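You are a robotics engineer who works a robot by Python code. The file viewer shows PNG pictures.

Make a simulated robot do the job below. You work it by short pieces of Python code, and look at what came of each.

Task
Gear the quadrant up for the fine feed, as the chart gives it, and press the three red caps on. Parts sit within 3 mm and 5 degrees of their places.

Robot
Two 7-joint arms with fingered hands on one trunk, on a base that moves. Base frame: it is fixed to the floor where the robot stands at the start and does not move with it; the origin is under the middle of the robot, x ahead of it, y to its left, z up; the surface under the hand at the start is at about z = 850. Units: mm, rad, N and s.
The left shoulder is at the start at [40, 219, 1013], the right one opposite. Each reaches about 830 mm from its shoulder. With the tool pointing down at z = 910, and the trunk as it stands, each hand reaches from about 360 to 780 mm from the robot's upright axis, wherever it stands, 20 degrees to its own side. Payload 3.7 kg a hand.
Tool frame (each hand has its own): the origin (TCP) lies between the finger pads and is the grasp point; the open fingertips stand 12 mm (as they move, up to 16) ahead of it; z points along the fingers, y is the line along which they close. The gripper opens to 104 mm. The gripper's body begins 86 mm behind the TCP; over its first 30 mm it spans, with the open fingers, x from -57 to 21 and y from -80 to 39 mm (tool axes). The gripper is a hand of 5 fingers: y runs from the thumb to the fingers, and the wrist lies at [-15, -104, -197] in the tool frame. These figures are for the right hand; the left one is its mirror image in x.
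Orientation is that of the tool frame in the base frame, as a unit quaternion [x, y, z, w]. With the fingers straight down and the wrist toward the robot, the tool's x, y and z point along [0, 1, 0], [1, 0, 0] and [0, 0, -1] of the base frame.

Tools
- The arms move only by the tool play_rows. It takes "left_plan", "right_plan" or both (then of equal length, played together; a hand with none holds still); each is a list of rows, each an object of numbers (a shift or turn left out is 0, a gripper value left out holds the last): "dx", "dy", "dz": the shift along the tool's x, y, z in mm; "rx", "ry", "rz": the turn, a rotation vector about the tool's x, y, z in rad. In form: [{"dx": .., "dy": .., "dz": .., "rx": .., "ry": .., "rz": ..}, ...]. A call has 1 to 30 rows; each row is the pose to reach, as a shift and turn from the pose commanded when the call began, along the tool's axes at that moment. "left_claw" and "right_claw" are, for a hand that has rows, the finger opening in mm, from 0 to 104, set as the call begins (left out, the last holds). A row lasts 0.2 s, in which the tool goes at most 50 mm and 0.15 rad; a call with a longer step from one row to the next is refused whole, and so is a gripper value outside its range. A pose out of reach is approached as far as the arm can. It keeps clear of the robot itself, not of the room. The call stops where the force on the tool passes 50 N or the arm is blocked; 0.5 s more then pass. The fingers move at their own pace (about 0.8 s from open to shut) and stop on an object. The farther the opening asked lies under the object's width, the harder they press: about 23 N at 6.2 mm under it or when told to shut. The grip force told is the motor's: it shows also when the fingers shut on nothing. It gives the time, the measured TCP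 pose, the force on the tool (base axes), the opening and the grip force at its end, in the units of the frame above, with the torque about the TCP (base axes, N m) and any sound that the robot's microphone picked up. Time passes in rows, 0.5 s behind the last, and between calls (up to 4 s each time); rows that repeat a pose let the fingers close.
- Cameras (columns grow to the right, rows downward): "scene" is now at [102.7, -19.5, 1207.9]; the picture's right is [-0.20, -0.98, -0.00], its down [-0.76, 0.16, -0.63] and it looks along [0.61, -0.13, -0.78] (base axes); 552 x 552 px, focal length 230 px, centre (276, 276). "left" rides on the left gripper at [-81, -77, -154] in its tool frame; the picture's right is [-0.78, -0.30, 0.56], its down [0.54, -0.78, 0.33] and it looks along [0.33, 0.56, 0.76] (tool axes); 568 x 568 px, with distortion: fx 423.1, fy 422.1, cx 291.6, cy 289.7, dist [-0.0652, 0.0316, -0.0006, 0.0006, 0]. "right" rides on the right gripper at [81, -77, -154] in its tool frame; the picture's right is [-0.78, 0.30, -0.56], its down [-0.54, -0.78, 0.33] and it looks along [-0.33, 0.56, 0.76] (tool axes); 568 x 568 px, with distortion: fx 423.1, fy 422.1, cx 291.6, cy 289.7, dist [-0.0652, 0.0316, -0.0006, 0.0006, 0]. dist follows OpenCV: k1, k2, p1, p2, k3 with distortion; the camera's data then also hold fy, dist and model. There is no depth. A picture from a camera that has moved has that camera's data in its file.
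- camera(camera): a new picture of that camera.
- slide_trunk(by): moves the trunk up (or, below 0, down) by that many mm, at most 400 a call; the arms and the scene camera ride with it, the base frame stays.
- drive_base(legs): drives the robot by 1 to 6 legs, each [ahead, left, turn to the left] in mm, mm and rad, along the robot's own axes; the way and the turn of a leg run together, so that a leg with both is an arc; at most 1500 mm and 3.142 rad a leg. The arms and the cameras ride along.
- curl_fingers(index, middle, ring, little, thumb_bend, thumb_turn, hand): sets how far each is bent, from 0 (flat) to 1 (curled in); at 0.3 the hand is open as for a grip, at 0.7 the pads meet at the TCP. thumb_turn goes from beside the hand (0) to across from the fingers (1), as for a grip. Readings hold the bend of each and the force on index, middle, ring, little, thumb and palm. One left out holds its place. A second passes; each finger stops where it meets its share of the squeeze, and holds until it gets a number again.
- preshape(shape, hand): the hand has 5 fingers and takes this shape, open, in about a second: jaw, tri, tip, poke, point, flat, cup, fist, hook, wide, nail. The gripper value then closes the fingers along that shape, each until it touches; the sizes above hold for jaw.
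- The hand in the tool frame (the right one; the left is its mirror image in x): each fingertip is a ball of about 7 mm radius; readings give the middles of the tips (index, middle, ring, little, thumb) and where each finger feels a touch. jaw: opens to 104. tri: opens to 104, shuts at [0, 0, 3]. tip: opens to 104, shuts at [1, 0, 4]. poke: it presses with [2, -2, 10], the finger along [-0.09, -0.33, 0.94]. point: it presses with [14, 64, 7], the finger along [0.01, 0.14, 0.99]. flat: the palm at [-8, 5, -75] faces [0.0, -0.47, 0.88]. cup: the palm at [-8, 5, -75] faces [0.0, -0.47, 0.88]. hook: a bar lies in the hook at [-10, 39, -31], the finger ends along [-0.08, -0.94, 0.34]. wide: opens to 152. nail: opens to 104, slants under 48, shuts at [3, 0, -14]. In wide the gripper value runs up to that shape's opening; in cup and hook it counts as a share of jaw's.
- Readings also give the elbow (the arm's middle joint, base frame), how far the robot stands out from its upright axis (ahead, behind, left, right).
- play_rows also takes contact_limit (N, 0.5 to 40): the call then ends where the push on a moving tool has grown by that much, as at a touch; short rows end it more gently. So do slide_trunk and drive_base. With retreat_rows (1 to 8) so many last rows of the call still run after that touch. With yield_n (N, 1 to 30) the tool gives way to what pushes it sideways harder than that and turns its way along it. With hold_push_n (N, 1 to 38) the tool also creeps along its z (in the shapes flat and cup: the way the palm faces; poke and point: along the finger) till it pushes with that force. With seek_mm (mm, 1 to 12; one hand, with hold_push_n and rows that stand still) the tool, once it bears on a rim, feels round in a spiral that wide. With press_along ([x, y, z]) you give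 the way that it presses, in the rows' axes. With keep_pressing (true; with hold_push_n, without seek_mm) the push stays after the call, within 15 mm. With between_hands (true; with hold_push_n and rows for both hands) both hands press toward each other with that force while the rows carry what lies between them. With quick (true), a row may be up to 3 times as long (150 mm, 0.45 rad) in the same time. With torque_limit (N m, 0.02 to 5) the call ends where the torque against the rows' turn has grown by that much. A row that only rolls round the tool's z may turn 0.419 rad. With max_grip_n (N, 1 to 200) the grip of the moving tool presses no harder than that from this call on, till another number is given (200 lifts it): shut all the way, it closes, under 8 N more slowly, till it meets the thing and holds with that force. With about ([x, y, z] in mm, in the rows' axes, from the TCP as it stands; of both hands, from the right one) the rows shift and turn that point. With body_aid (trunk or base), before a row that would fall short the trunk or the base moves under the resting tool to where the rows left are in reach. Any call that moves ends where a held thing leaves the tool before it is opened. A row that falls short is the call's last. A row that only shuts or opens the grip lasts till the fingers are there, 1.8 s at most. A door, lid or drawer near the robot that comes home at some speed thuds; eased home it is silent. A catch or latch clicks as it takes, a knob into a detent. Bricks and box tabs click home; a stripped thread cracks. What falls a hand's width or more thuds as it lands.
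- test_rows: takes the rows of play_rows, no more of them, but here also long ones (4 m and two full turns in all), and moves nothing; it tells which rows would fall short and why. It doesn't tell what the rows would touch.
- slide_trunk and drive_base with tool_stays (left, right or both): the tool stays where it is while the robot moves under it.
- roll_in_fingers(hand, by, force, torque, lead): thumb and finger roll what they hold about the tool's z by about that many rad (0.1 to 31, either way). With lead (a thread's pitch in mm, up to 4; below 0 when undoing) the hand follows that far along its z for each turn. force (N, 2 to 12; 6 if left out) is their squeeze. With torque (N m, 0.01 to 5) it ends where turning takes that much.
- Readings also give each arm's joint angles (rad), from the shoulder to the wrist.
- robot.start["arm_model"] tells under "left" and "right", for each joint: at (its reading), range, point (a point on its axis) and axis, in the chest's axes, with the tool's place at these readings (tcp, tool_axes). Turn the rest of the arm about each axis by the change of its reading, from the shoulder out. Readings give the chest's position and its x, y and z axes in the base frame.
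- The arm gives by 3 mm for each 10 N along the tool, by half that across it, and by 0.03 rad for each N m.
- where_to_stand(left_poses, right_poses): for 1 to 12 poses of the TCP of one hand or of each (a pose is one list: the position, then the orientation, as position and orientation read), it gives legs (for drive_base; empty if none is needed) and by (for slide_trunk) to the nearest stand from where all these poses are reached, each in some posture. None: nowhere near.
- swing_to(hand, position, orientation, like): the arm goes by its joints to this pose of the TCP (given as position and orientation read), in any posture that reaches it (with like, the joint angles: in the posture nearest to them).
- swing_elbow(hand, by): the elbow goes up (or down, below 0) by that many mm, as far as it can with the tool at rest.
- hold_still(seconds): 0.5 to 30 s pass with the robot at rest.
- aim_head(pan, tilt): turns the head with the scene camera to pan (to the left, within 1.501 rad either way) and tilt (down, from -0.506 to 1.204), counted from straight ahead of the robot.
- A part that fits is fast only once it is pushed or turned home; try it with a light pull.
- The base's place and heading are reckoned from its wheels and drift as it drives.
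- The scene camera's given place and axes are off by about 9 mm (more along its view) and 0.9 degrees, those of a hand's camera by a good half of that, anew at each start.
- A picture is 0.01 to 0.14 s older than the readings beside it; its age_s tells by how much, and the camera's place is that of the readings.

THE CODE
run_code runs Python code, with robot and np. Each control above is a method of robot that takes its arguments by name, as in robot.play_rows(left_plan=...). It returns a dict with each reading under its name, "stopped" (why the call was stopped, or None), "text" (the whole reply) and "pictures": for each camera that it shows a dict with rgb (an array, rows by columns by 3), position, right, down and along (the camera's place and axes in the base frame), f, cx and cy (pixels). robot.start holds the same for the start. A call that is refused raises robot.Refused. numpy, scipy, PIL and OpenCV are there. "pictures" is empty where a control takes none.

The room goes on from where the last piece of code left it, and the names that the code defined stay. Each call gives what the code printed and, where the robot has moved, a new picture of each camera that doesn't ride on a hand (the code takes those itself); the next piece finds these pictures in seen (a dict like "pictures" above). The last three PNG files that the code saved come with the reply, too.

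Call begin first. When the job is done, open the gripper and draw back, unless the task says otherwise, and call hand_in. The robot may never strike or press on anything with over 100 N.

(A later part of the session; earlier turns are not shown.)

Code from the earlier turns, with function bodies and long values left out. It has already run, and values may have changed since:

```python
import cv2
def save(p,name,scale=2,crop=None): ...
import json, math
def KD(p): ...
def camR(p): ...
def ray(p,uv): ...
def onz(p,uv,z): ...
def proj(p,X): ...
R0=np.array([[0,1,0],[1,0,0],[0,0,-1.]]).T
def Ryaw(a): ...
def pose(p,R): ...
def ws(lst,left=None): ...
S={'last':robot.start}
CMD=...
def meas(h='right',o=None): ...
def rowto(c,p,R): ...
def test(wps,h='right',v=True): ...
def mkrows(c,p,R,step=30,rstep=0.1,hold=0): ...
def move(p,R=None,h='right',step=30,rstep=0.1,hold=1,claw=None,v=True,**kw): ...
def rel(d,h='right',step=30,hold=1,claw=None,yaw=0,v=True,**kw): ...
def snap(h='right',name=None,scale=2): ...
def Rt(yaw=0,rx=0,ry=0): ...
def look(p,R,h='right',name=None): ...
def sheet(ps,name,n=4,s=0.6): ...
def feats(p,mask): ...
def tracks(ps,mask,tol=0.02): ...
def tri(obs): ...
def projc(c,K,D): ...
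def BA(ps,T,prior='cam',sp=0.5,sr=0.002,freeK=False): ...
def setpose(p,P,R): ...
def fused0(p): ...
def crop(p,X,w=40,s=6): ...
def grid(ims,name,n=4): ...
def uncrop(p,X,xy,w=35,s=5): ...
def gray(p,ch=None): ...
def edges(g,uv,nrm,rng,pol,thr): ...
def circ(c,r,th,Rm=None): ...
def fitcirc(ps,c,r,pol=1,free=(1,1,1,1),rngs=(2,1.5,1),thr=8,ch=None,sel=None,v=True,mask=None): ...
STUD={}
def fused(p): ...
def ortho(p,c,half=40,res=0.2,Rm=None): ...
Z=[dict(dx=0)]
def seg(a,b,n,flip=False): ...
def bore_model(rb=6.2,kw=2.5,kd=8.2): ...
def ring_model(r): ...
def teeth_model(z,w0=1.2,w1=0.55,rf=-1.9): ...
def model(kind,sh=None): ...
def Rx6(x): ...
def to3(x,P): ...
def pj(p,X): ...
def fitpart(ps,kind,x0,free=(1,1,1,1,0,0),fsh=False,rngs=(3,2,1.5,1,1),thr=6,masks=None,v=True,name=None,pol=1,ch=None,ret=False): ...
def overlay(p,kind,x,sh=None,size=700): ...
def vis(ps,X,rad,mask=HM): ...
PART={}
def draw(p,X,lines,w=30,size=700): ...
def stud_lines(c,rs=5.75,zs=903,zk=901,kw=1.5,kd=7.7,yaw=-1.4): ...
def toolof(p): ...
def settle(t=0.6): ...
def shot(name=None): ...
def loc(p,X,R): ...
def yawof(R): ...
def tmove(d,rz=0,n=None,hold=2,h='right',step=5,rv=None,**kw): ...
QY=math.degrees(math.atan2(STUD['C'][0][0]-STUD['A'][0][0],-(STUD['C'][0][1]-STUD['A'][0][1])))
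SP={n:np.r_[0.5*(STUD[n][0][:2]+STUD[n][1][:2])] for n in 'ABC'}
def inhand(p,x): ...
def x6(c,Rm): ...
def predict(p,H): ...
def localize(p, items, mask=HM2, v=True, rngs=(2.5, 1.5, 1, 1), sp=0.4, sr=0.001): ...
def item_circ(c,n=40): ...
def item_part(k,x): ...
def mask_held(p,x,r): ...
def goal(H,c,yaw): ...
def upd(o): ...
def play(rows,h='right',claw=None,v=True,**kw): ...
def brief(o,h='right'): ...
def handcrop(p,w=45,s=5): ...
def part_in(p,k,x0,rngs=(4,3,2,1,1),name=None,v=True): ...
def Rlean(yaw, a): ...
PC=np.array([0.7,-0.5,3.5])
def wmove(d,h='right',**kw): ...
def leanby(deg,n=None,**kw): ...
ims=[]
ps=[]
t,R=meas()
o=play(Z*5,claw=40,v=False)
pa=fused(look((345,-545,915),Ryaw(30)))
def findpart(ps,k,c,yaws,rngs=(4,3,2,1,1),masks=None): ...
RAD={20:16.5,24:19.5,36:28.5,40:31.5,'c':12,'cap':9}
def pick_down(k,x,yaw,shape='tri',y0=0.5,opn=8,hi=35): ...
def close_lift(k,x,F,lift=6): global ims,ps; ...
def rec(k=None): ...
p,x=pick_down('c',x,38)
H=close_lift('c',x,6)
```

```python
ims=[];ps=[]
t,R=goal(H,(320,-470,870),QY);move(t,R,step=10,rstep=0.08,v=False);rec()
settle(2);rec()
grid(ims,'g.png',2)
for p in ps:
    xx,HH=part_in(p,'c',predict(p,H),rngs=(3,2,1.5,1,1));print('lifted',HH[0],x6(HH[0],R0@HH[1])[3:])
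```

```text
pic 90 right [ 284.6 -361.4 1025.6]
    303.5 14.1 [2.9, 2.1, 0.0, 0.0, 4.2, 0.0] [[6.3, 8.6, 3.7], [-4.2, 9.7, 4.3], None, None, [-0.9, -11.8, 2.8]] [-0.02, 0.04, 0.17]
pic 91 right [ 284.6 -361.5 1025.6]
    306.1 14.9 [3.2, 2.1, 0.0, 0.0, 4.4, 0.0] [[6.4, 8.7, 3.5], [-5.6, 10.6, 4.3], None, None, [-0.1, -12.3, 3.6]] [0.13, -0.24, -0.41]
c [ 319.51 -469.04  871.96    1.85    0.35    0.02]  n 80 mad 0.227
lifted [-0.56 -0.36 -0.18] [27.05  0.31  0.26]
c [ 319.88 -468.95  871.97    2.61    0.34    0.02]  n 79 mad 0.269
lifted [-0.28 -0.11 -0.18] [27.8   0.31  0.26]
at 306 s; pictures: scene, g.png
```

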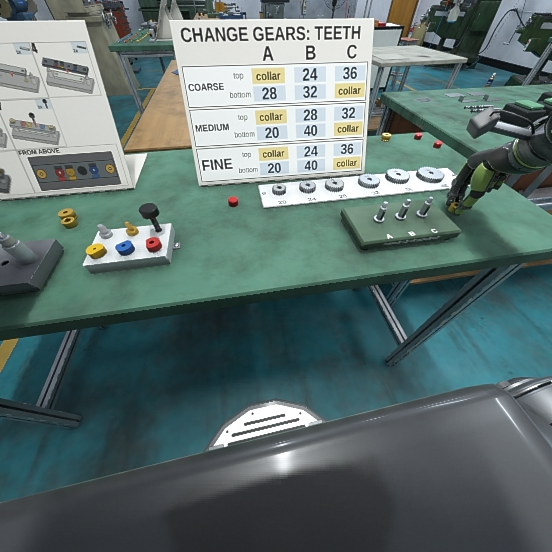

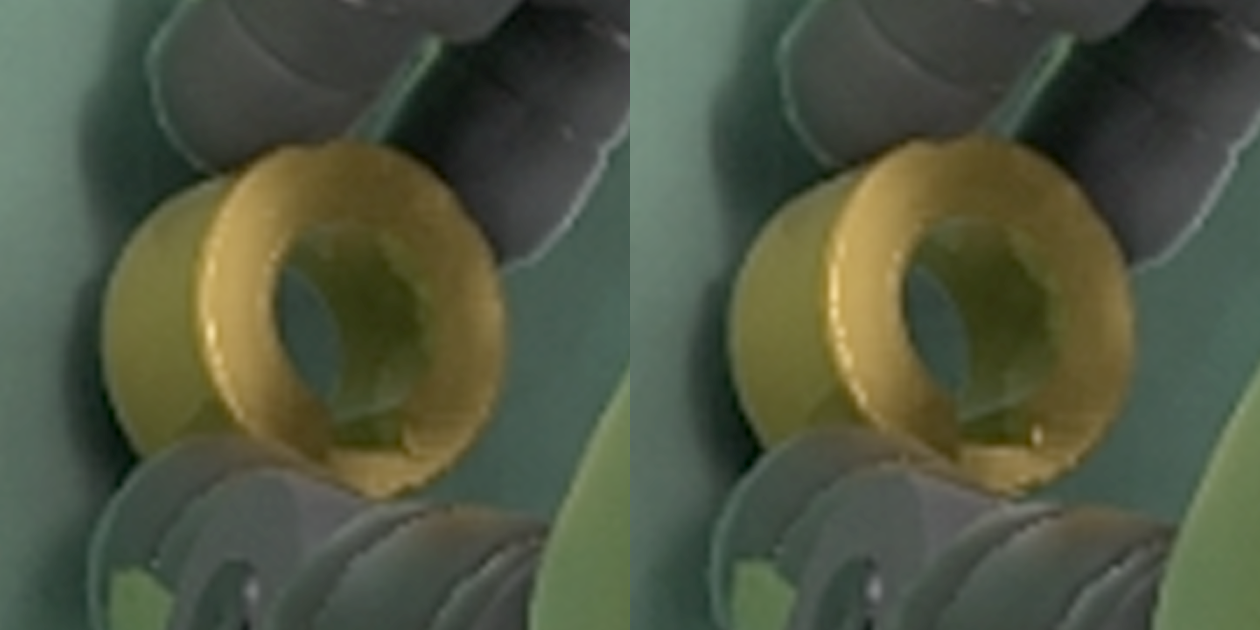

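```python
H=HH
t,R=goal(H,(320,-455,934),QY);move(t,R,step=15,hold=0,v=False)
t,R=goal(H,np.r_[SP['C'],932],QY);move(t,R,step=15,hold=1,v=False)
def measure(k,H,n,items,name='o.png',free=(1,1,0,1,0,0),rname='r.png'):
    p=shot(rname);xp=predict(p,H)
    q=localize(p,items,mask_held(p,xp,RAD[k]));xp=predict(q,H)
    x=fitpart([q],k,xp,free=free,rngs=(3,2,1.5,1,1),name=name)
    print('off',x[:2]-SP[n],'z',x[2],'yaw',x[3]-QY,'in hand',inhand(q,x)[0],S['last']['right_finger forces']);return q,x
items=[item_circ(STUD[n][i]) for n in 'ABC' for i in(0,1)]
q,x=measure('c',H,'C',items)
```

```text
pic 92 right [ 274.  -258.9 1083.3]
loc [-0.45  0.75 -0.05 -0.21 -0.14  0.07] n [40, 37, 40, 31, 27] mad 0.195
c [ 300.43 -369.17  930.62   -2.64   -0.2     0.09]  n 66 mad 0.206
off [ 0.16 -0.84] z 930.6150846642686 yaw -1.2404776085425033 in hand [-0.31  0.07 -0.18] [3.1, 2.1, 0.0, 0.1, 4.3, 0.0]
at 310 s; pictures: scene, r.png, o.png
```

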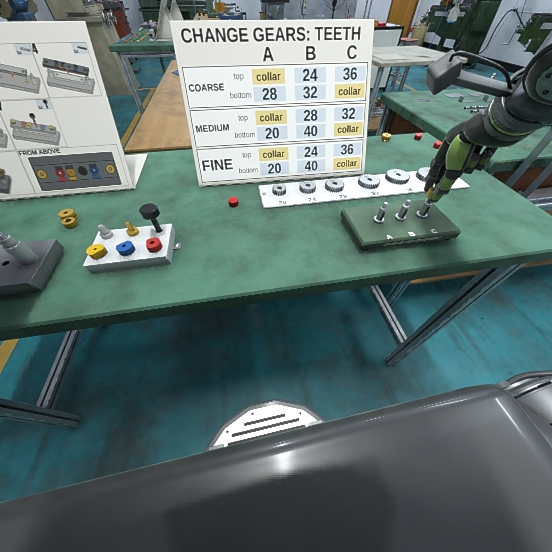

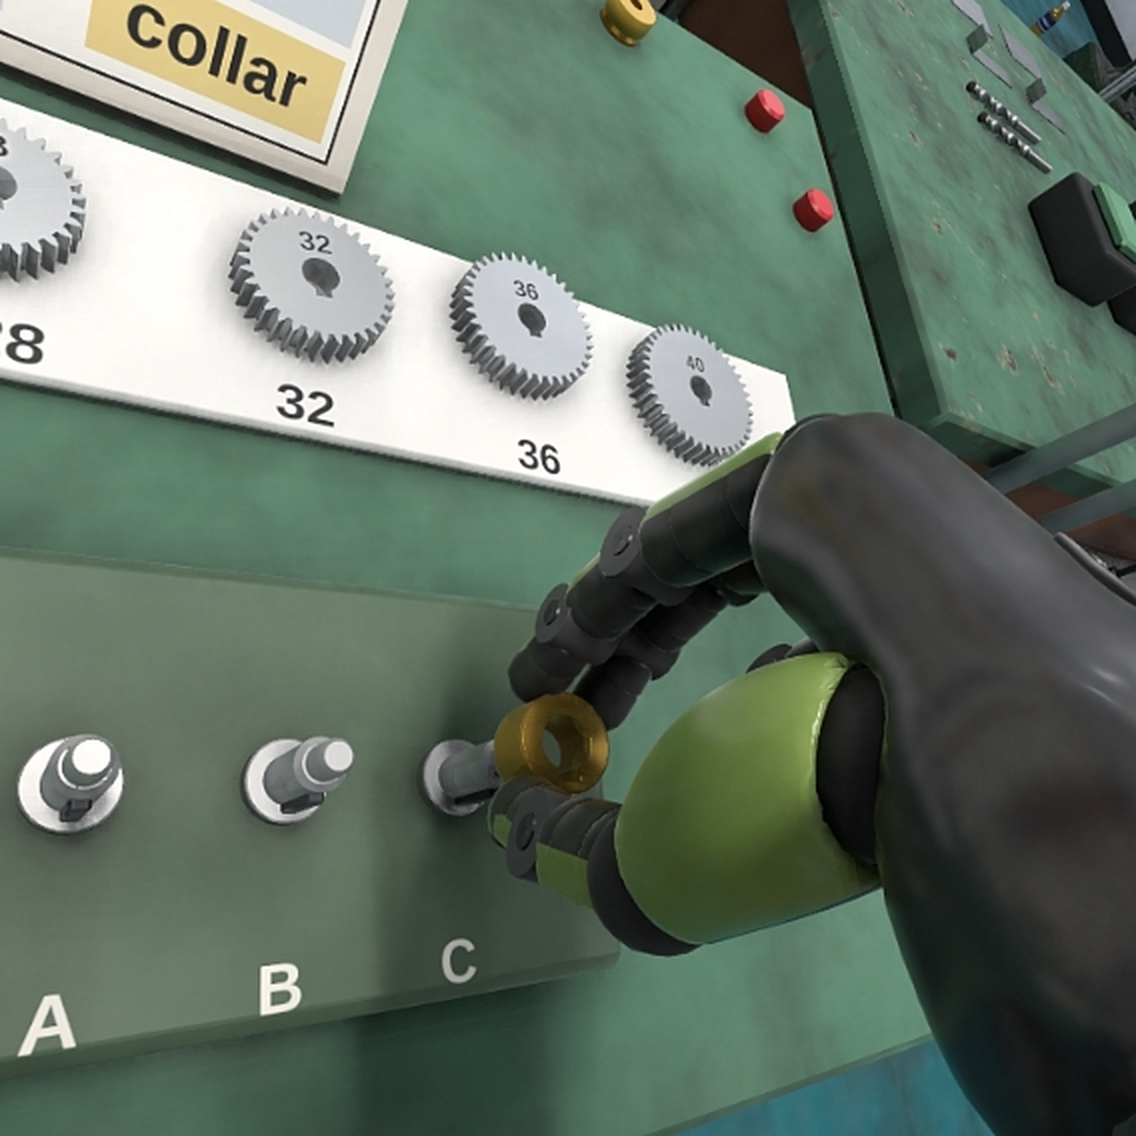

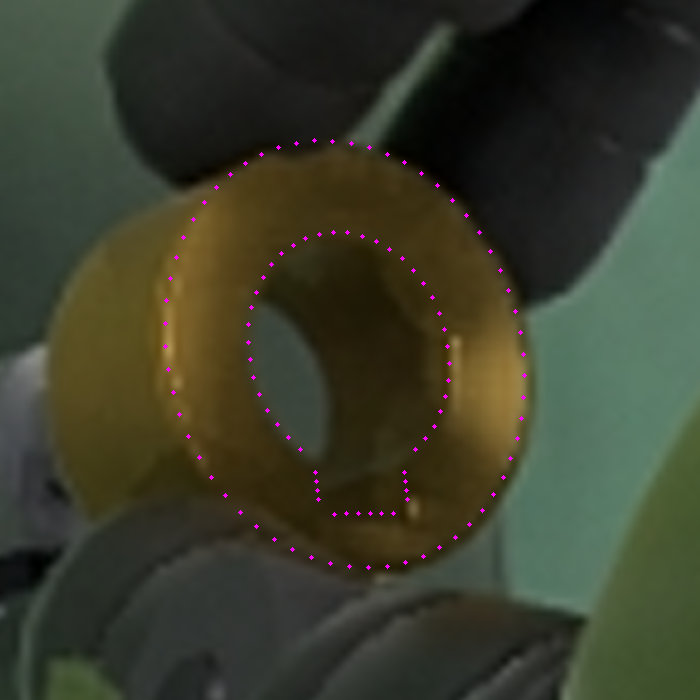

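```python
H=inhand(q,x)
wmove((-0.16,0.84,0),v=False)
o=wmove((0,0,-11),step=2,hold=1,contact_limit=2)
q,x=measure('c',H,'C',items)
```

```text
t=312.8 p=[299.6, -367.5, 919.4] F=[-0.4, 0.6, -0.7] T=[-0.03, -0.02, -0.01] gap=14.9 grip=3.9 ff=[3.1, 2.2, 0.0, 0.1, 4.3, 0.1]
   right_touch: [[6.2, 7.9, 3.7], [-5.6, 10.1, 4.1], None, None, [-0.2, -11.7, 2.7]]
pic 93 right [ 271.7 -256.8 1071.6]
loc [ 0.2  -0.34  0.48 -0.02  0.05  0.01] n [40, 32, 40, 30, 22] mad 0.111
c [ 299.19 -368.39  919.72   -2.77   -0.27    0.08]  n 78 mad 0.193
off [-1.08 -0.06] z 919.7178825796615 yaw -1.3704436317696413 in hand [-0.33  0.06 -0.18] [3.1, 2.1, 0.1, 0.1, 4.3, 0.1]
at 313 s; pictures: scene, r.png, o.png
```

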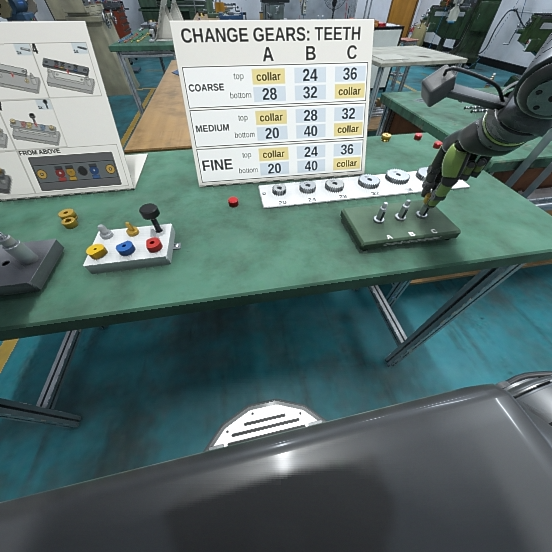

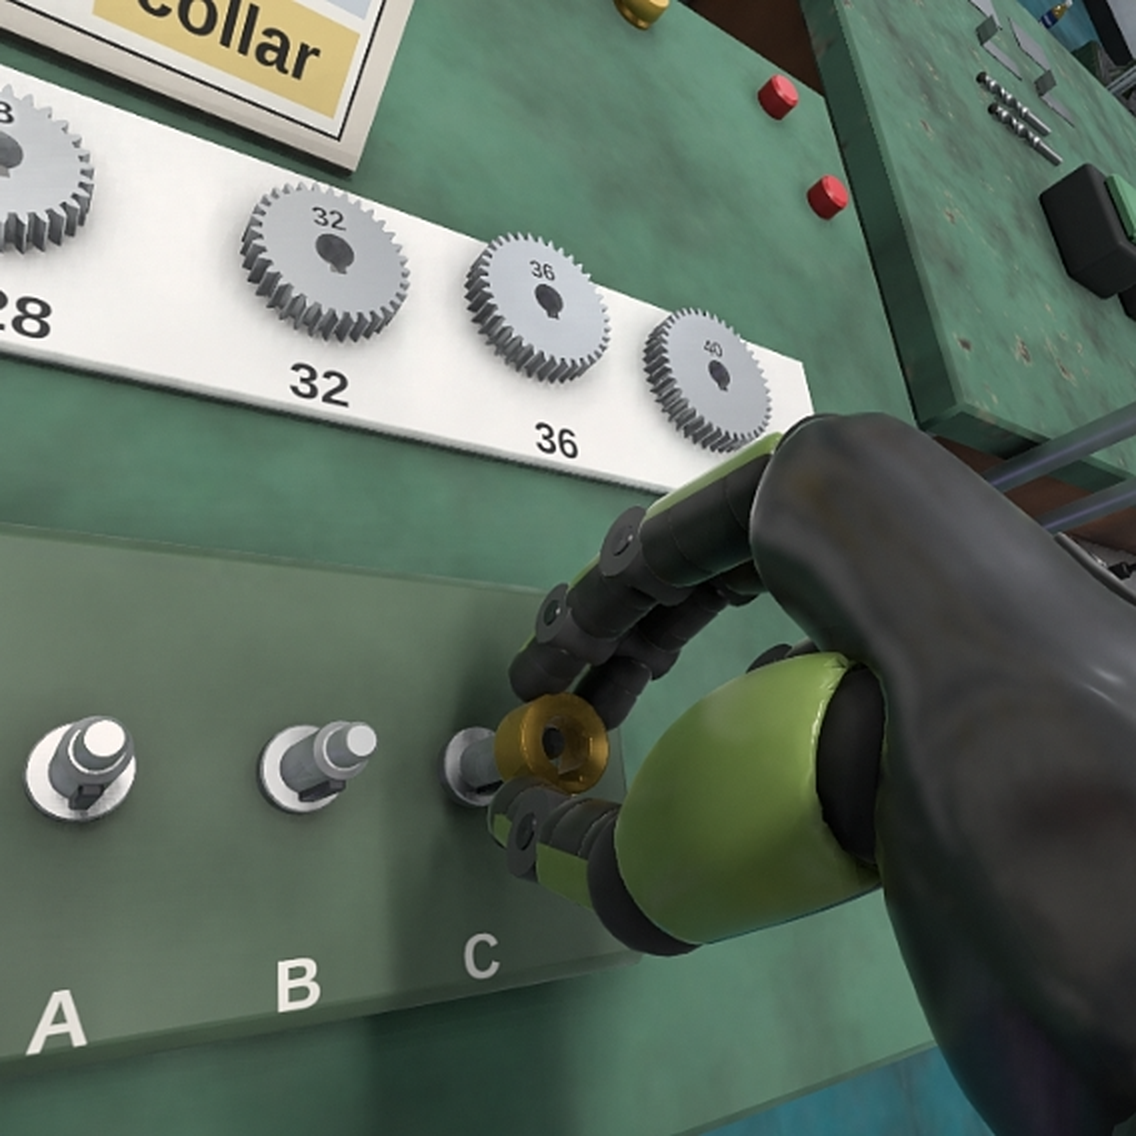

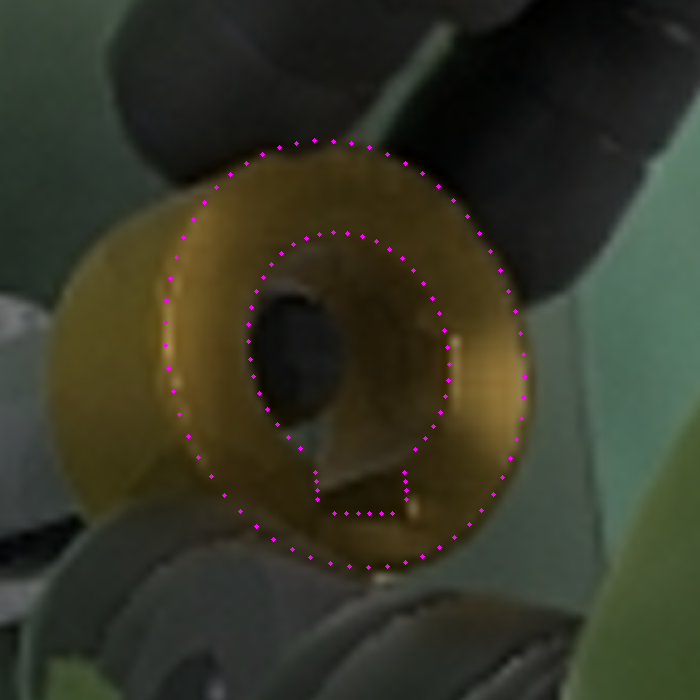

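```python
wmove((1.0,0,0),v=False)
o=wmove((0,0,-29),step=1.0,hold=0,contact_limit=2)
q,x=measure('c',H,'C',items)
```

```text
t=320.6 p=[300.8, -366.8, 892.0] F=[-0.1, 0.0, 1.0] T=[0.01, 0.01, 0.01] gap=16.0 grip=5.1 ff=[2.6, 2.2, 0.0, 0.1, 4.0, 0.0]
   right_touch: [[6.4, 8.8, 4.5], [-6.0, 10.4, 4.4], None, None, [0.6, -12.0, 2.9]]
   stopped in row 30 (right hand): the force on the tool changed by as much as was asked; the commanded pose now lies on the row's line, as far along as the tool got
pic 94 right [ 273.8 -256.7 1046.1]
loc [-0.3  -0.04  0.29 -0.26 -0.16  0.07] n [40, 33, 40, 28] mad 0.197
c [ 300.08 -367.88  893.19    1.94   -0.26    0.1 ]  n 52 mad 0.184
off [-0.19  0.46] z 893.1948075958164 yaw 3.336472344345325 in hand [-0.69 -0.1  -0.18] [2.8, 1.8, 0.1, 0.1, 3.8, 0.0]
at 321 s; pictures: scene, r.png, o.png
```

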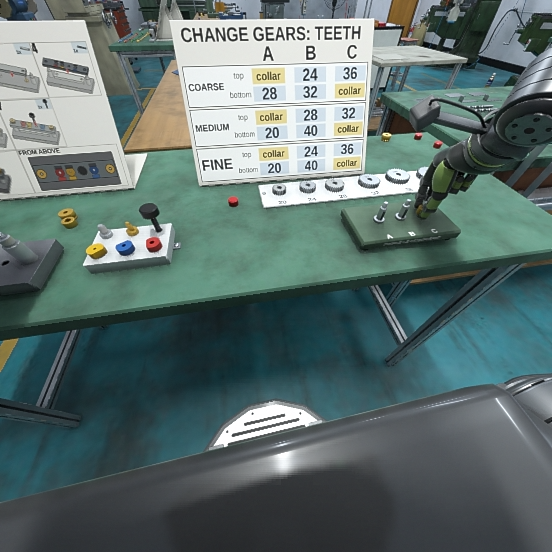

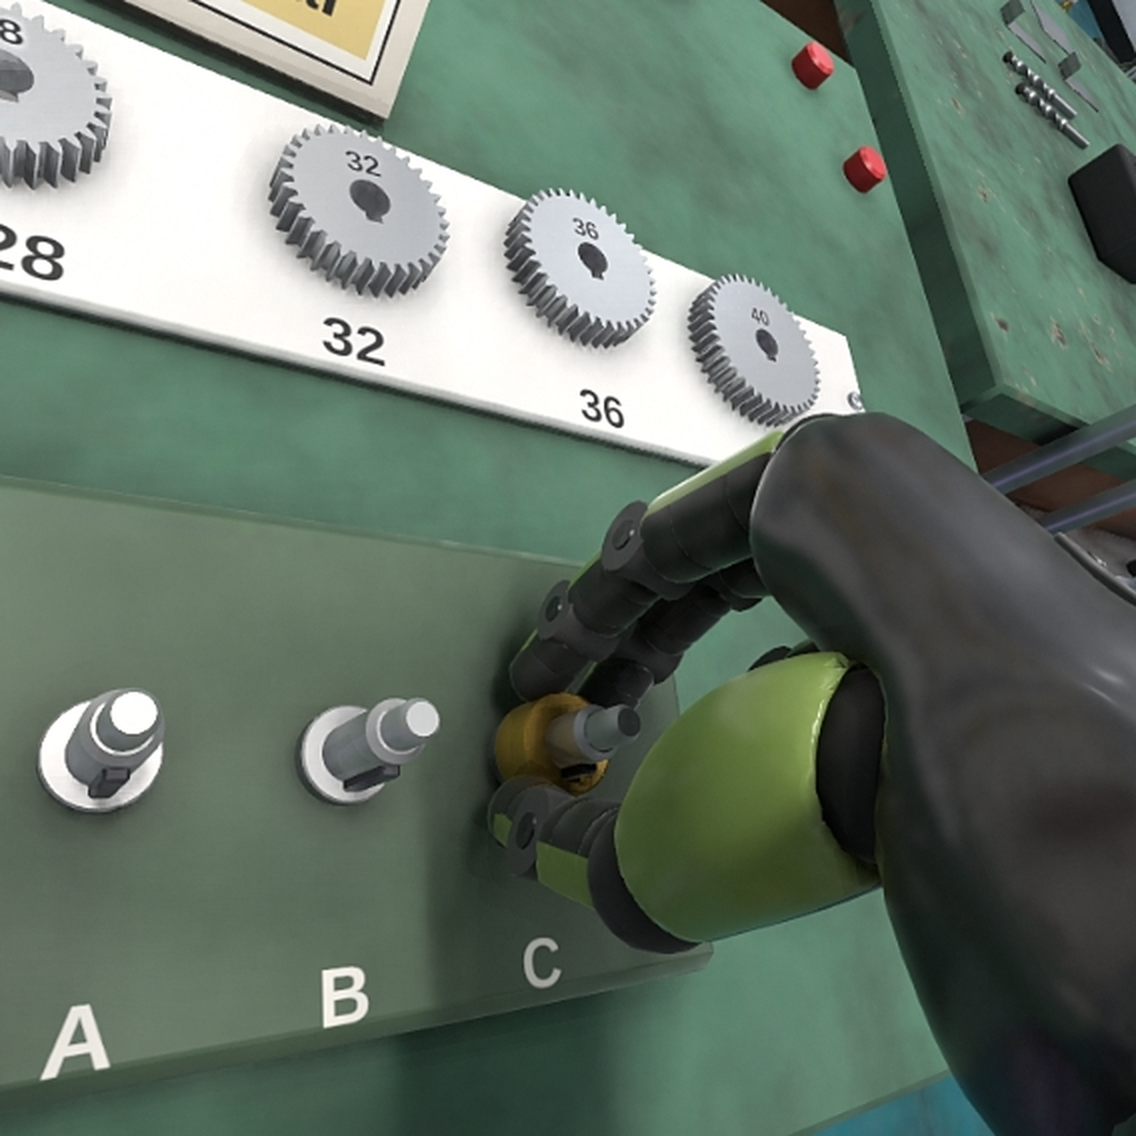

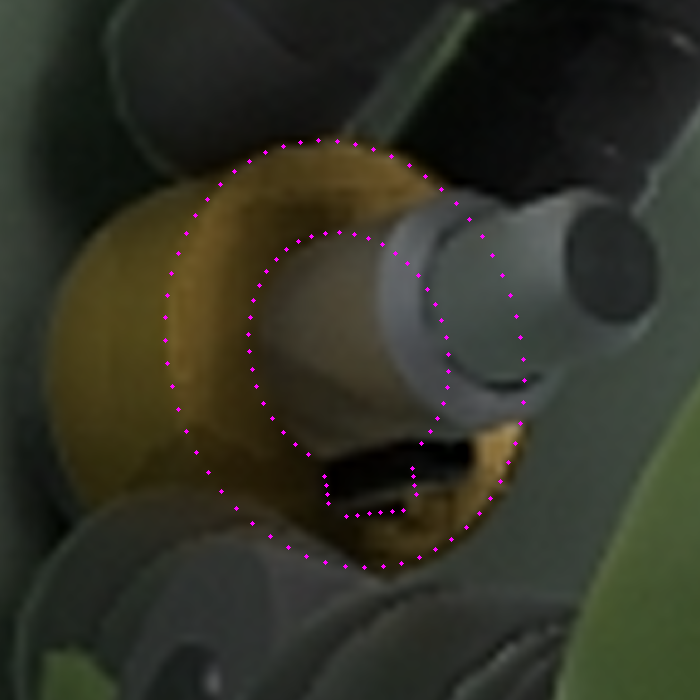

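```python
o=play(Z*4,claw=40,v=False)
wmove((0,0,50),step=10,v=False)
items=[item_circ(STUD[n][0]) for n in 'ABC']+[item_circ(STUD[n][1]) for n in 'AB']
pa=localize(fused(look((335,-435,935),Ryaw(0))),items);pb=localize(fused(look((340,-380,935),Ryaw(35))),items)
x=fitpart([pa,pb],'c',np.r_[SP['C'],892,QY,0,0]);print(x[:2]-SP['C'],x[3]-QY)
grid([overlay(pa,'c',x),ortho(pa,x[:3],17.5,0.05),overlay(pb,'c',x),ortho(pb,x[:3],17.5,0.05)],'g.png',2)
```

```text
pic 95 right [ 258.  -355.5 1088.6]
loc [ 0.49  0.66  0.27  0.16 -0.05  0.09] n [40] mad 0.11
pic 96 right [ 229.6 -357.3 1089.2]
loc [ 0.18 -0.21  0.85 -0.09  0.06 -0.01] n [40, 40, 40, 29, 31] mad 0.102
c [ 300.55 -368.42  891.47   -4.49    0.      0.  ]  n 150 mad 0.299
[ 0.28 -0.09] -3.088351831460496
at 330 s; pictures: scene, g.png
```

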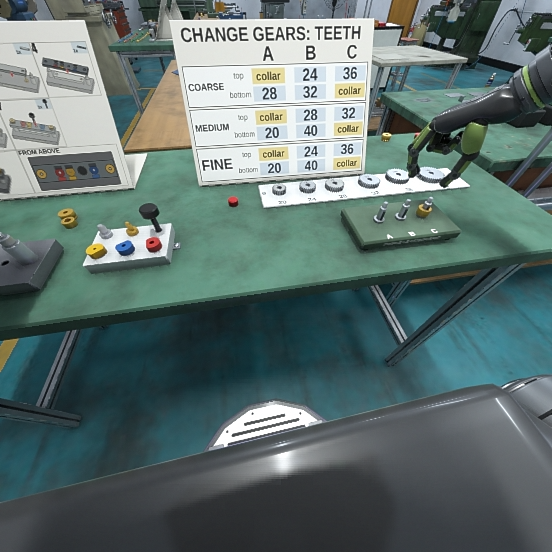

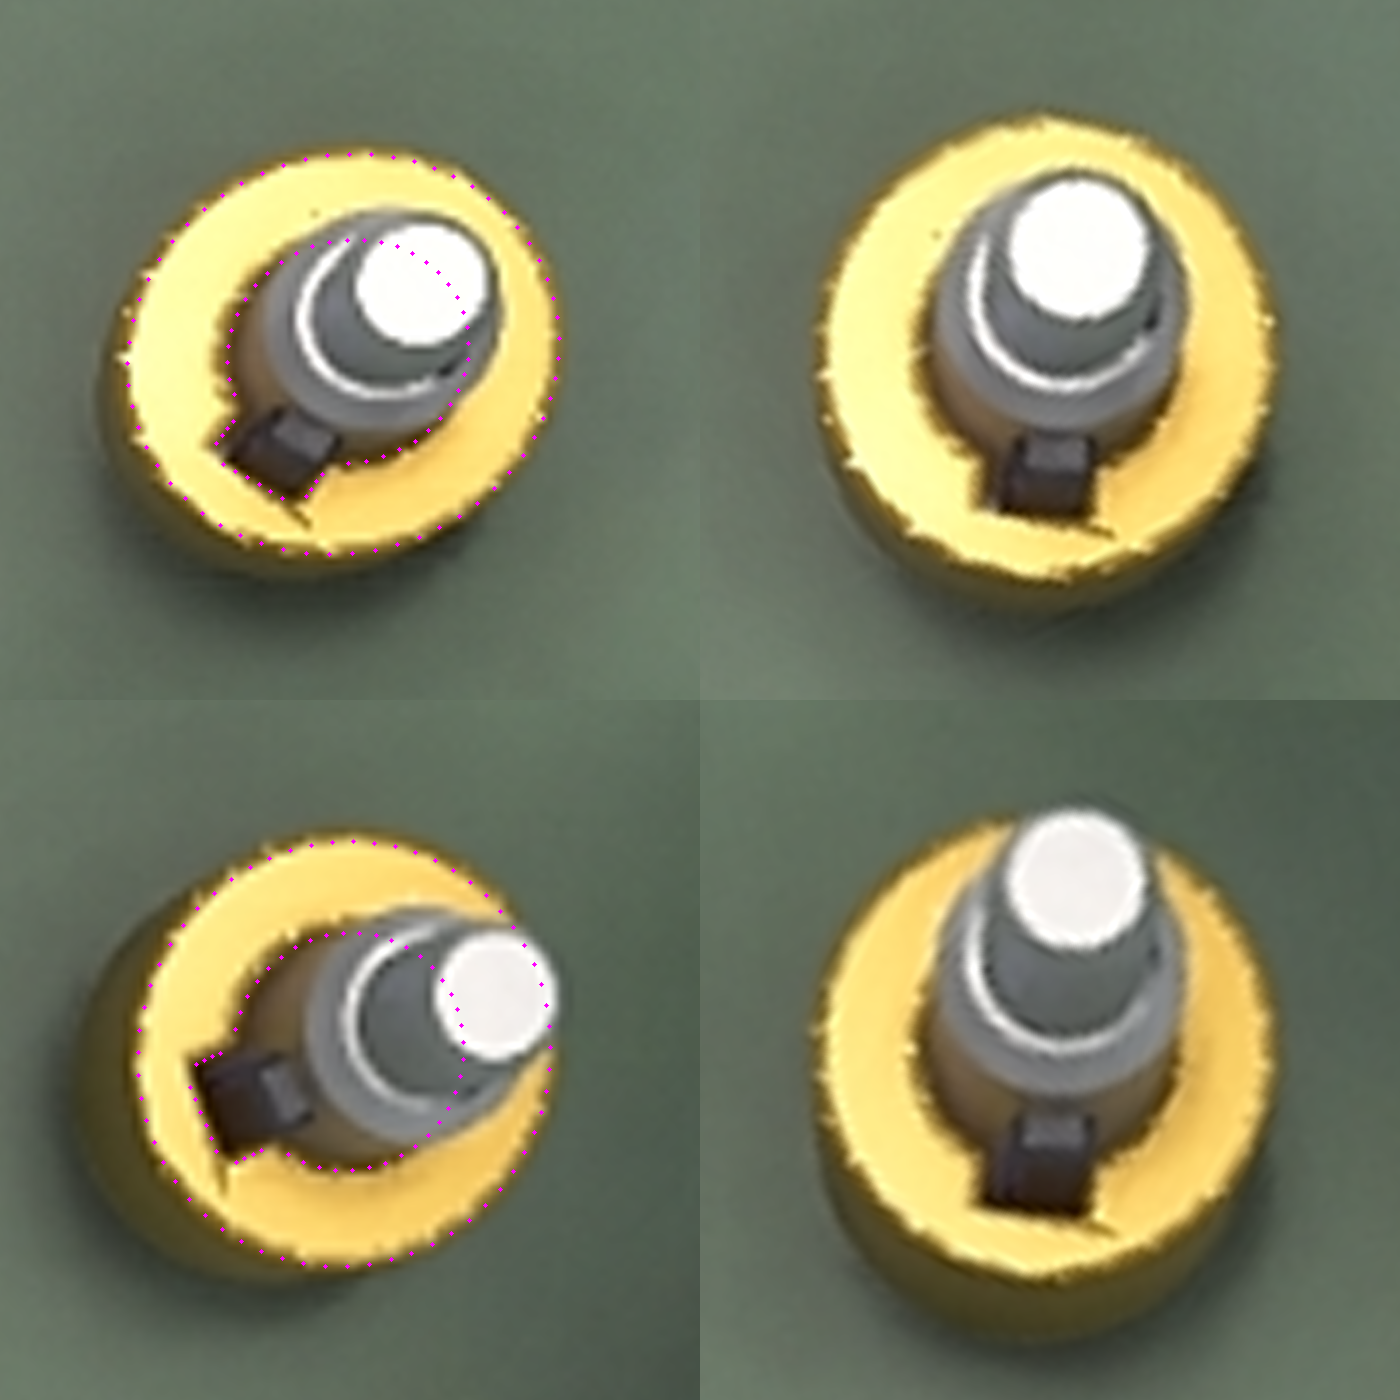

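```python
move(np.r_[SP['C'],925],Ryaw(-2),claw=34,v=False)
move(np.r_[SP['C'],893],Ryaw(-2),step=4,v=False,contact_limit=3)
p=shot();q=localize(p,items);t,R=toolof(q);d=R.T@(np.r_[SP['C'],892]-t);print(d)
tmove((d[0],d[1]-0.3,d[2]+1.5),v=False)
o=play(Z*9,claw=0,max_grip_n=4)
tmove((0,0,0),rz=-math.radians(3.0),n=3)
o=play(Z*4,claw=38,v=False)
wmove((0,0,45),step=10,v=False)
pa=localize(fused(look((345,-420,935),Ryaw(10))),items);pb=localize(fused(look((340,-380,935),Ryaw(35))),items)
x=fitpart([pa,pb],'c',np.r_[SP['C'],892,QY,0,0]);print(x[:2]-SP['C'],x[3]-QY)
grid([ortho(pa,x[:3],17.5,0.05),ortho(pb,x[:3],17.5,0.05)],'g.png',2)
```

```text
pic 97 right [ 226.1 -283.7 1046.4]
loc [-0.19 -0.08  0.23 -0.2  -0.04  0.03] n [40, 40, 30, 31] mad 0.194
[-0.65  1.16  0.41]
t=338.1 p=[301.1, -367.7, 890.8] F=[0.67, -0.05, 0.37] T=[-0.02, -0.04, -0.02] gap=17.1 grip=3.5 ff=[2.4, 2.6, 0.0, 0.1, 3.5, 0.0]
   right_touch: [[6.2, 9.0, 4.2], [-6.5, 10.0, 4.0], None, None, [0.6, -12.3, 2.2]]
t=339.2 p=[300.9, -367.7, 891.0] F=[1.77, -0.4, 0.11] T=[-0.01, -0.03, 0.04] gap=17.1 grip=3.5 ff=[2.4, 2.7, 0.1, 0.1, 3.2, 0.0]
   right_touch: [[5.7, 10.0, 3.8], [-5.7, 9.9, 4.3], None, None, [0.5, -11.5, 2.4]]
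pic 98 right [ 255.7 -352.5 1089.4]
loc [ 0.34  0.37  0.3   0.16  0.02 -0.14] n [33, 40, 16] mad 0.104
pic 99 right [ 232.5 -355.9 1088.2]
loc [-0.11  0.42  1.13  0.08  0.01 -0.11] n [40, 40, 40, 31, 31] mad 0.102
c [ 300.45 -368.64  891.53   -0.4     0.      0.  ]  n 163 mad 0.294
[ 0.18 -0.31] 1.0019031275222905
at 347 s; pictures: scene, g.png
```

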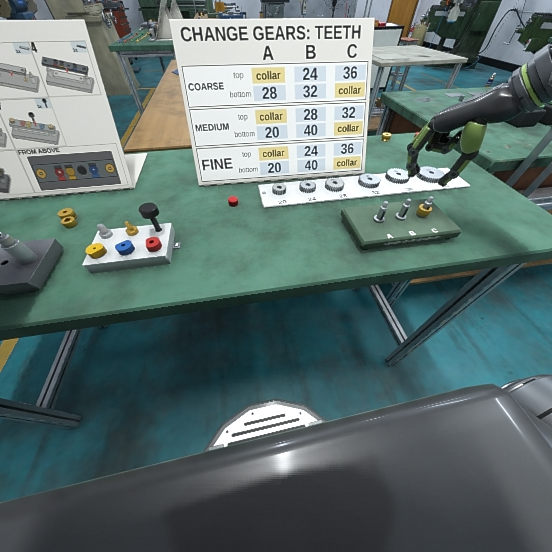

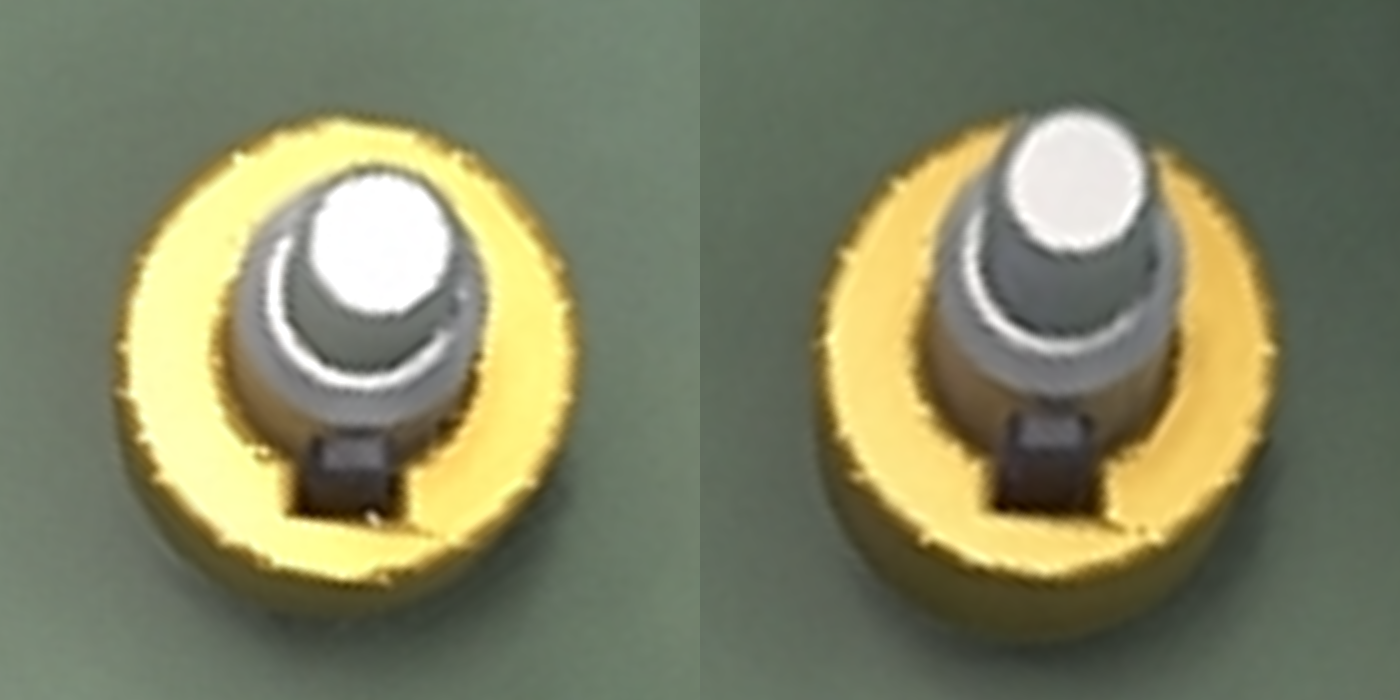

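```python
PART['cC']=x
move((400,-470,930),Ryaw(5),v=False,claw=80)
x=PART[40].copy();x[2]=868.55
p,x=pick_down(40,x,5,y0=0)
save(p,'r.png',2);print(S['last']['right_fingertips'])
```

```text
pic 100 right [ 373.1 -428.9 1037.2]
40 [ 460.66 -503.55  868.55    3.7     0.      0.  ]  n 164 mad 0.095
in tool [-0.    2.22 15.07]
t=356.4 p=[460.5, -504.7, 867.9] F=[0.8, 0.1, 0.7] T=[-0.02, 0.0, 0.03] gap=72.0 grip=0.1 ff=[0.0, 0.1, 0.0, 0.0, 0.8, 0.0]
   right_touch: [None, None, None, None, [4.2, -48.9, 11.2]]
   stopped in row 8 (right hand): the force on the tool changed by as much as was asked; the commanded pose now lies on the row's line, as far along as the tool got
pic 101 right [ 376.1 -429.1 1020.7]
40 [ 459.67 -504.04  868.55    3.67    0.      0.  ]  n 146 mad 0.098
in tool [-0.04 -0.8  -1.23]
[[9.1, 43.2, 4.4], [-9.1, 41.1, 4.4], [-24.8, -7.2, -55.0], [-36.8, -7.7, -61.2], [-0.1, -43.7, 4.1]]
at 357 s; pictures: scene, r.png
```

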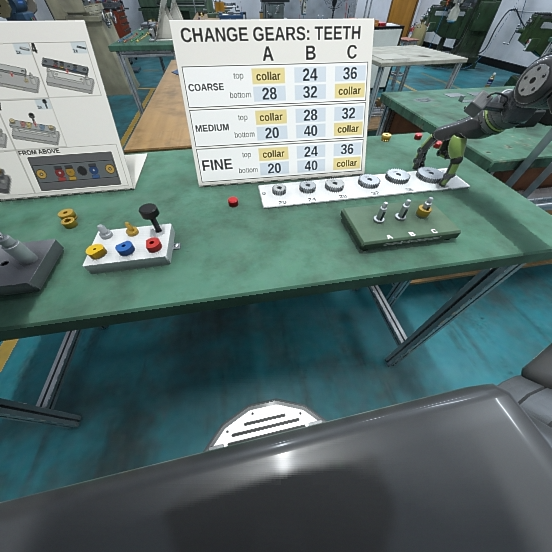

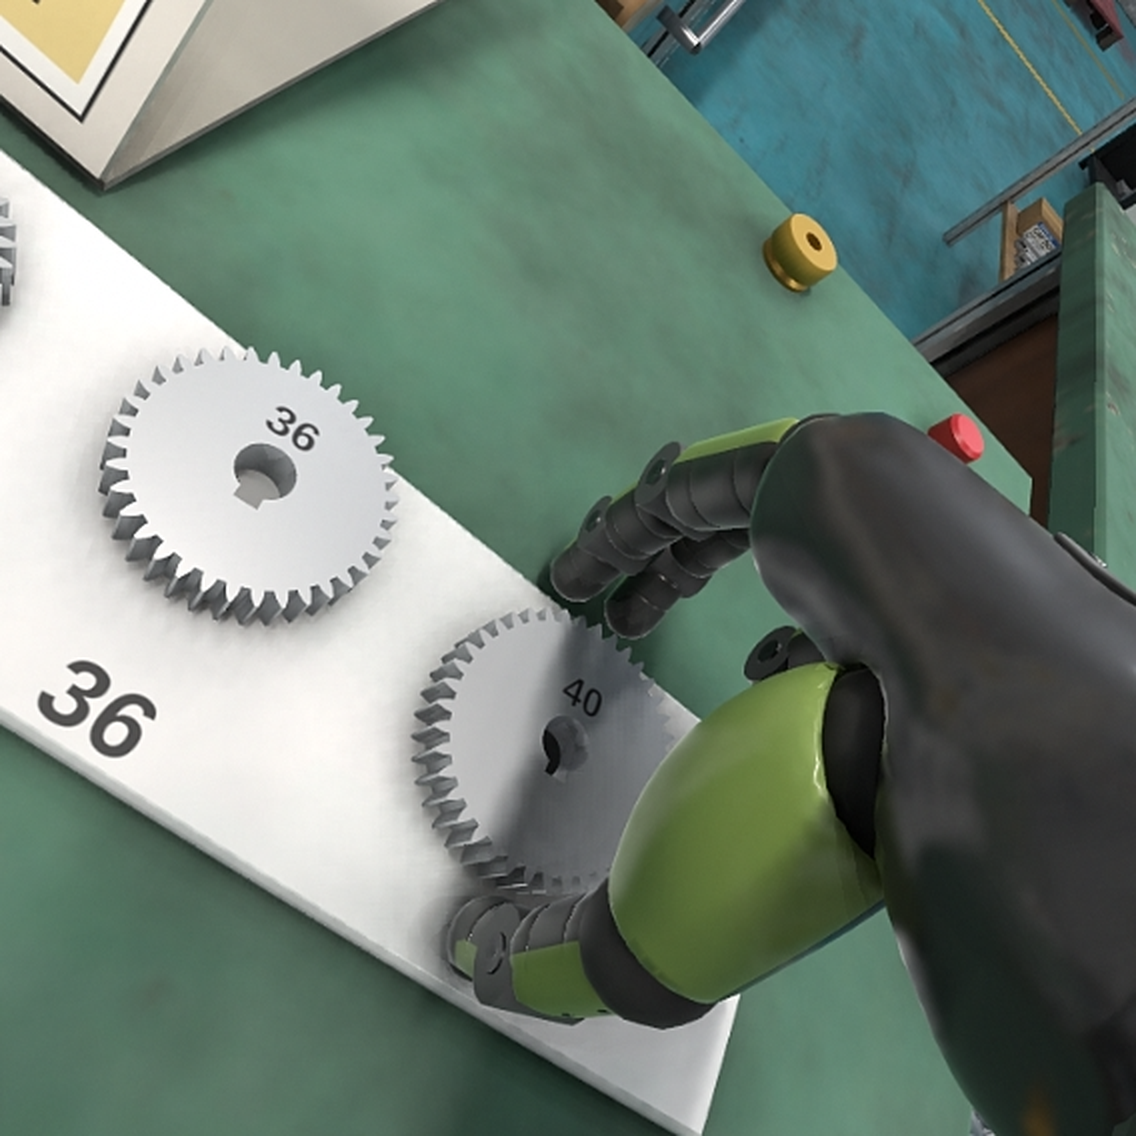

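```python
def tiltfit(p,k,H,name=None):
    x=fitpart([p],k,predict(p,H),free=(1,1,0,1,0,0),rngs=(3,2,1.5),v=False,masks=HM3)
    x=fitpart([p],k,x,free=(1,1,1,1,1,1),rngs=(2,1.5,1,1),v=False,name=name,masks=HM3)
    HH=inhand(p,x);print('  6dof in hand',HH[0],x6(HH[0],R0@HH[1])[3:]);return x,HH
HM3=np.full((568,568),255,np.uint8)
cv2.fillPoly(HM3,[np.array([(375,325),(335,362),(305,400),(298,440),(260,470),(568,568),(568,200),(380,200)],np.int32)],0)
tiltfit(p,40,inhand(p,x))
H=close_lift(40,x,10,5)
for p in ps: xx,HH=tiltfit(p,40,H)
```

```text
6dof in hand [-0.2  -0.64 -0.89] [-1.28  0.18  0.25]
t=359.7 p=[459.8, -504.0, 867.1] F=[-0.42, 0.24, 2.1] T=[0.03, 0.06, -0.01] gap=56.1 grip=10.0 ff=[6.1, 3.9, 0.1, 0.1, 11.4, 0.0]
   right_touch: [[8.4, 29.7, 4.4], [-8.6, 29.9, 2.7], None, None, [0.4, -34.1, 4.0]]
pic 102 right [ 375.7 -429.3 1021.8]
    360.3 56.1 [6.1, 3.9, 0.1, 0.1, 11.5, 0.0] [[8.3, 29.6, 5.4], [-8.6, 28.9, 3.3], None, None, [0.8, -33.2, 4.0]] [-0.27, 0.59, 2.56]
40 [ 458.93 -504.49  868.55    3.      0.      0.  ]  n 146 mad 0.101
closed [-0.14 -1.13 -0.93] [-1.96  0.11  0.1 ]
pic 103 right [ 375.8 -430.  1025. ]
    361.8 56.1 [5.5, 4.0, 0.1, 0.0, 9.5, 0.1] [[8.0, 28.9, 3.8], [-9.1, 30.3, 4.5], None, None, [-0.1, -31.7, 2.1]] [0.2, 0.19, -2.69]
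pic 104 right [ 375.8 -430.  1025. ]
    364.4 55.5 [5.9, 3.9, 0.1, 0.0, 10.0, 0.0] [[9.0, 29.4, 3.6], [-9.3, 29.4, 4.2], None, None, [0.1, -32.2, 3.6]] [0.12, -0.07, -2.29]
40 [ 459.14 -504.79  871.66    2.92    0.01    0.02]  n 148 mad 0.196
lifted [-0.15 -1.13 -0.93] [-2.03  0.11  0.1 ]
40 [ 459.24 -504.98  871.66    2.68    0.01    0.02]  n 121 mad 0.282
lifted [-0.35 -1.04 -0.93] [-2.27  0.11  0.1 ]
  6dof in hand [-0.33 -0.94 -0.49] [-1.96  0.14  0.02]
  6dof in hand [-0.51 -0.79  0.06] [-1.93  0.99 -0.04]
  6dof in hand [-0.89 -0.44  0.57] [-1.61  3.16  0.18]
at 364 s; pictures: scene, g.png
```

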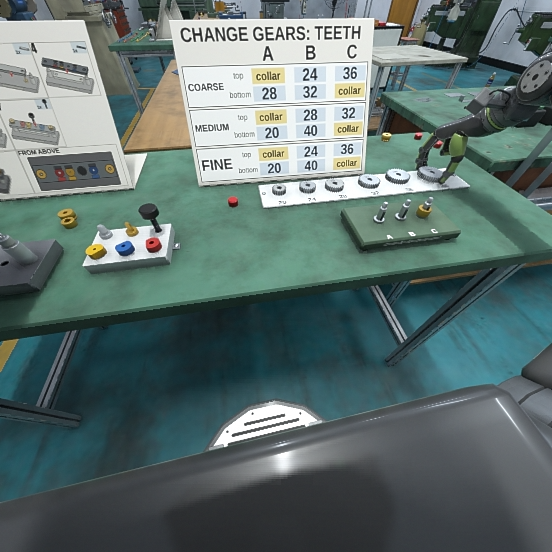

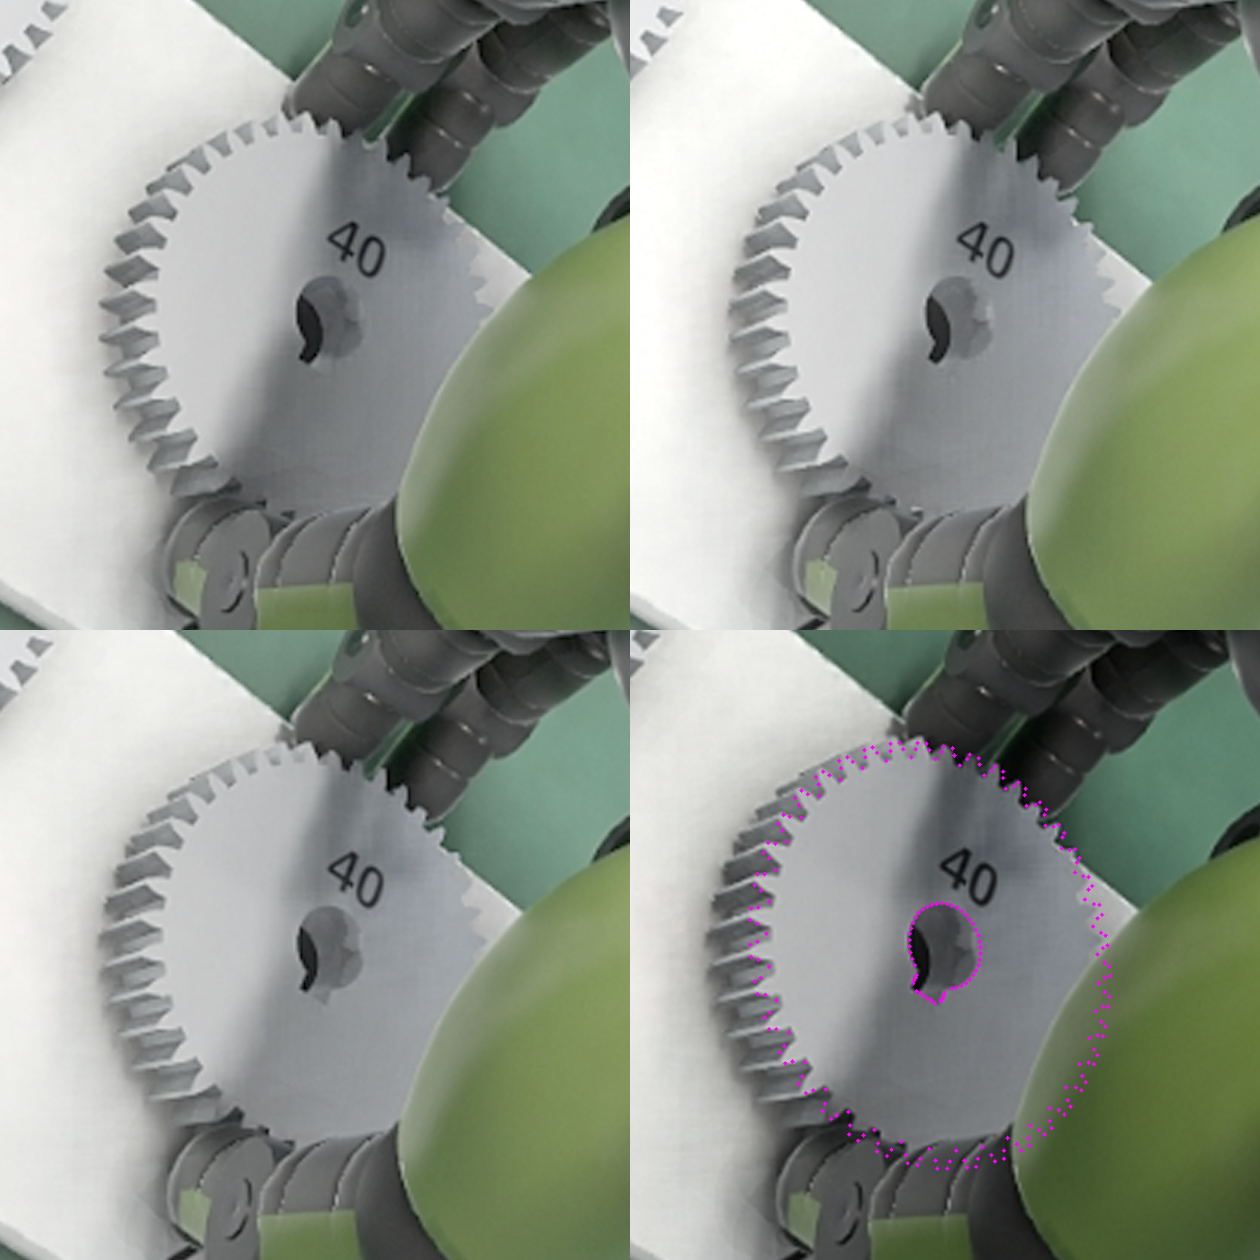

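```python
ims=[];ps=[]
for i in range(4):
    rec(40);xx,HH=tiltfit(ps[-1],40,HH);print(S['last']['right_fingertips'][:2],S['last']['right_fingertips'][4]);settle(1.5)
grid(ims,'g.png',2)
```

```text
pic 105 right [ 375.8 -430.  1025. ]
    365.0 55.5 [5.8, 3.9, 0.0, 0.1, 10.0, 0.0] [[7.3, 29.3, 4.1], [-9.0, 30.3, 4.7], None, None, [0.3, -32.2, 3.1]] [0.24, 0.19, -2.06]
  6dof in hand [-0.98 -0.39  0.69] [-1.53  3.23  0.13]
[[9.1, 33.8, 4.4], [-8.5, 34.4, 4.0]] [0.6, -37.1, 3.0]
pic 106 right [ 375.8 -430.  1025. ]
    367.1 54.5 [5.9, 4.0, 0.0, 0.1, 9.9, 0.0] [[8.4, 29.6, 3.6], [-9.2, 30.3, 4.3], None, None, [1.0, -31.4, 3.2]] [-0.06, -0.29, -2.22]
  6dof in hand [-0.56 -0.47  0.48] [-2.31  3.45  0.45]
[[9.1, 33.8, 4.4], [-8.5, 34.4, 4.0]] [0.9, -36.5, 2.8]
pic 107 right [ 375.8 -429.9 1025. ]
    369.2 54.5 [5.5, 4.0, 0.0, 0.0, 9.9, 0.1] [[7.8, 29.1, 3.7], [-9.9, 30.3, 4.3], None, None, [-0.2, -31.6, 2.5]] [-0.17, 0.12, -2.41]
  6dof in hand [-0.58 -0.53  0.68] [-2.23  3.06  0.11]
[[9.1, 33.8, 4.4], [-8.5, 34.4, 4.0]] [-0.1, -36.2, 2.6]
pic 108 right [ 375.8 -430.  1025. ]
    371.3 54.7 [4.9, 4.6, 0.0, 0.0, 10.2, 0.0] [[8.3, 29.2, 4.1], [-9.3, 29.7, 4.4], None, None, [0.2, -32.4, 3.2]] [0.13, 0.07, -2.15]
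  6dof in hand [-0.46 -0.79  0.47] [-2.28  2.46 -0.16]
[[9.1, 33.8, 4.4], [-8.5, 34.4, 4.0]] [-0.1, -36.2, 2.6]
at 373 s; pictures: scene, g.png
```

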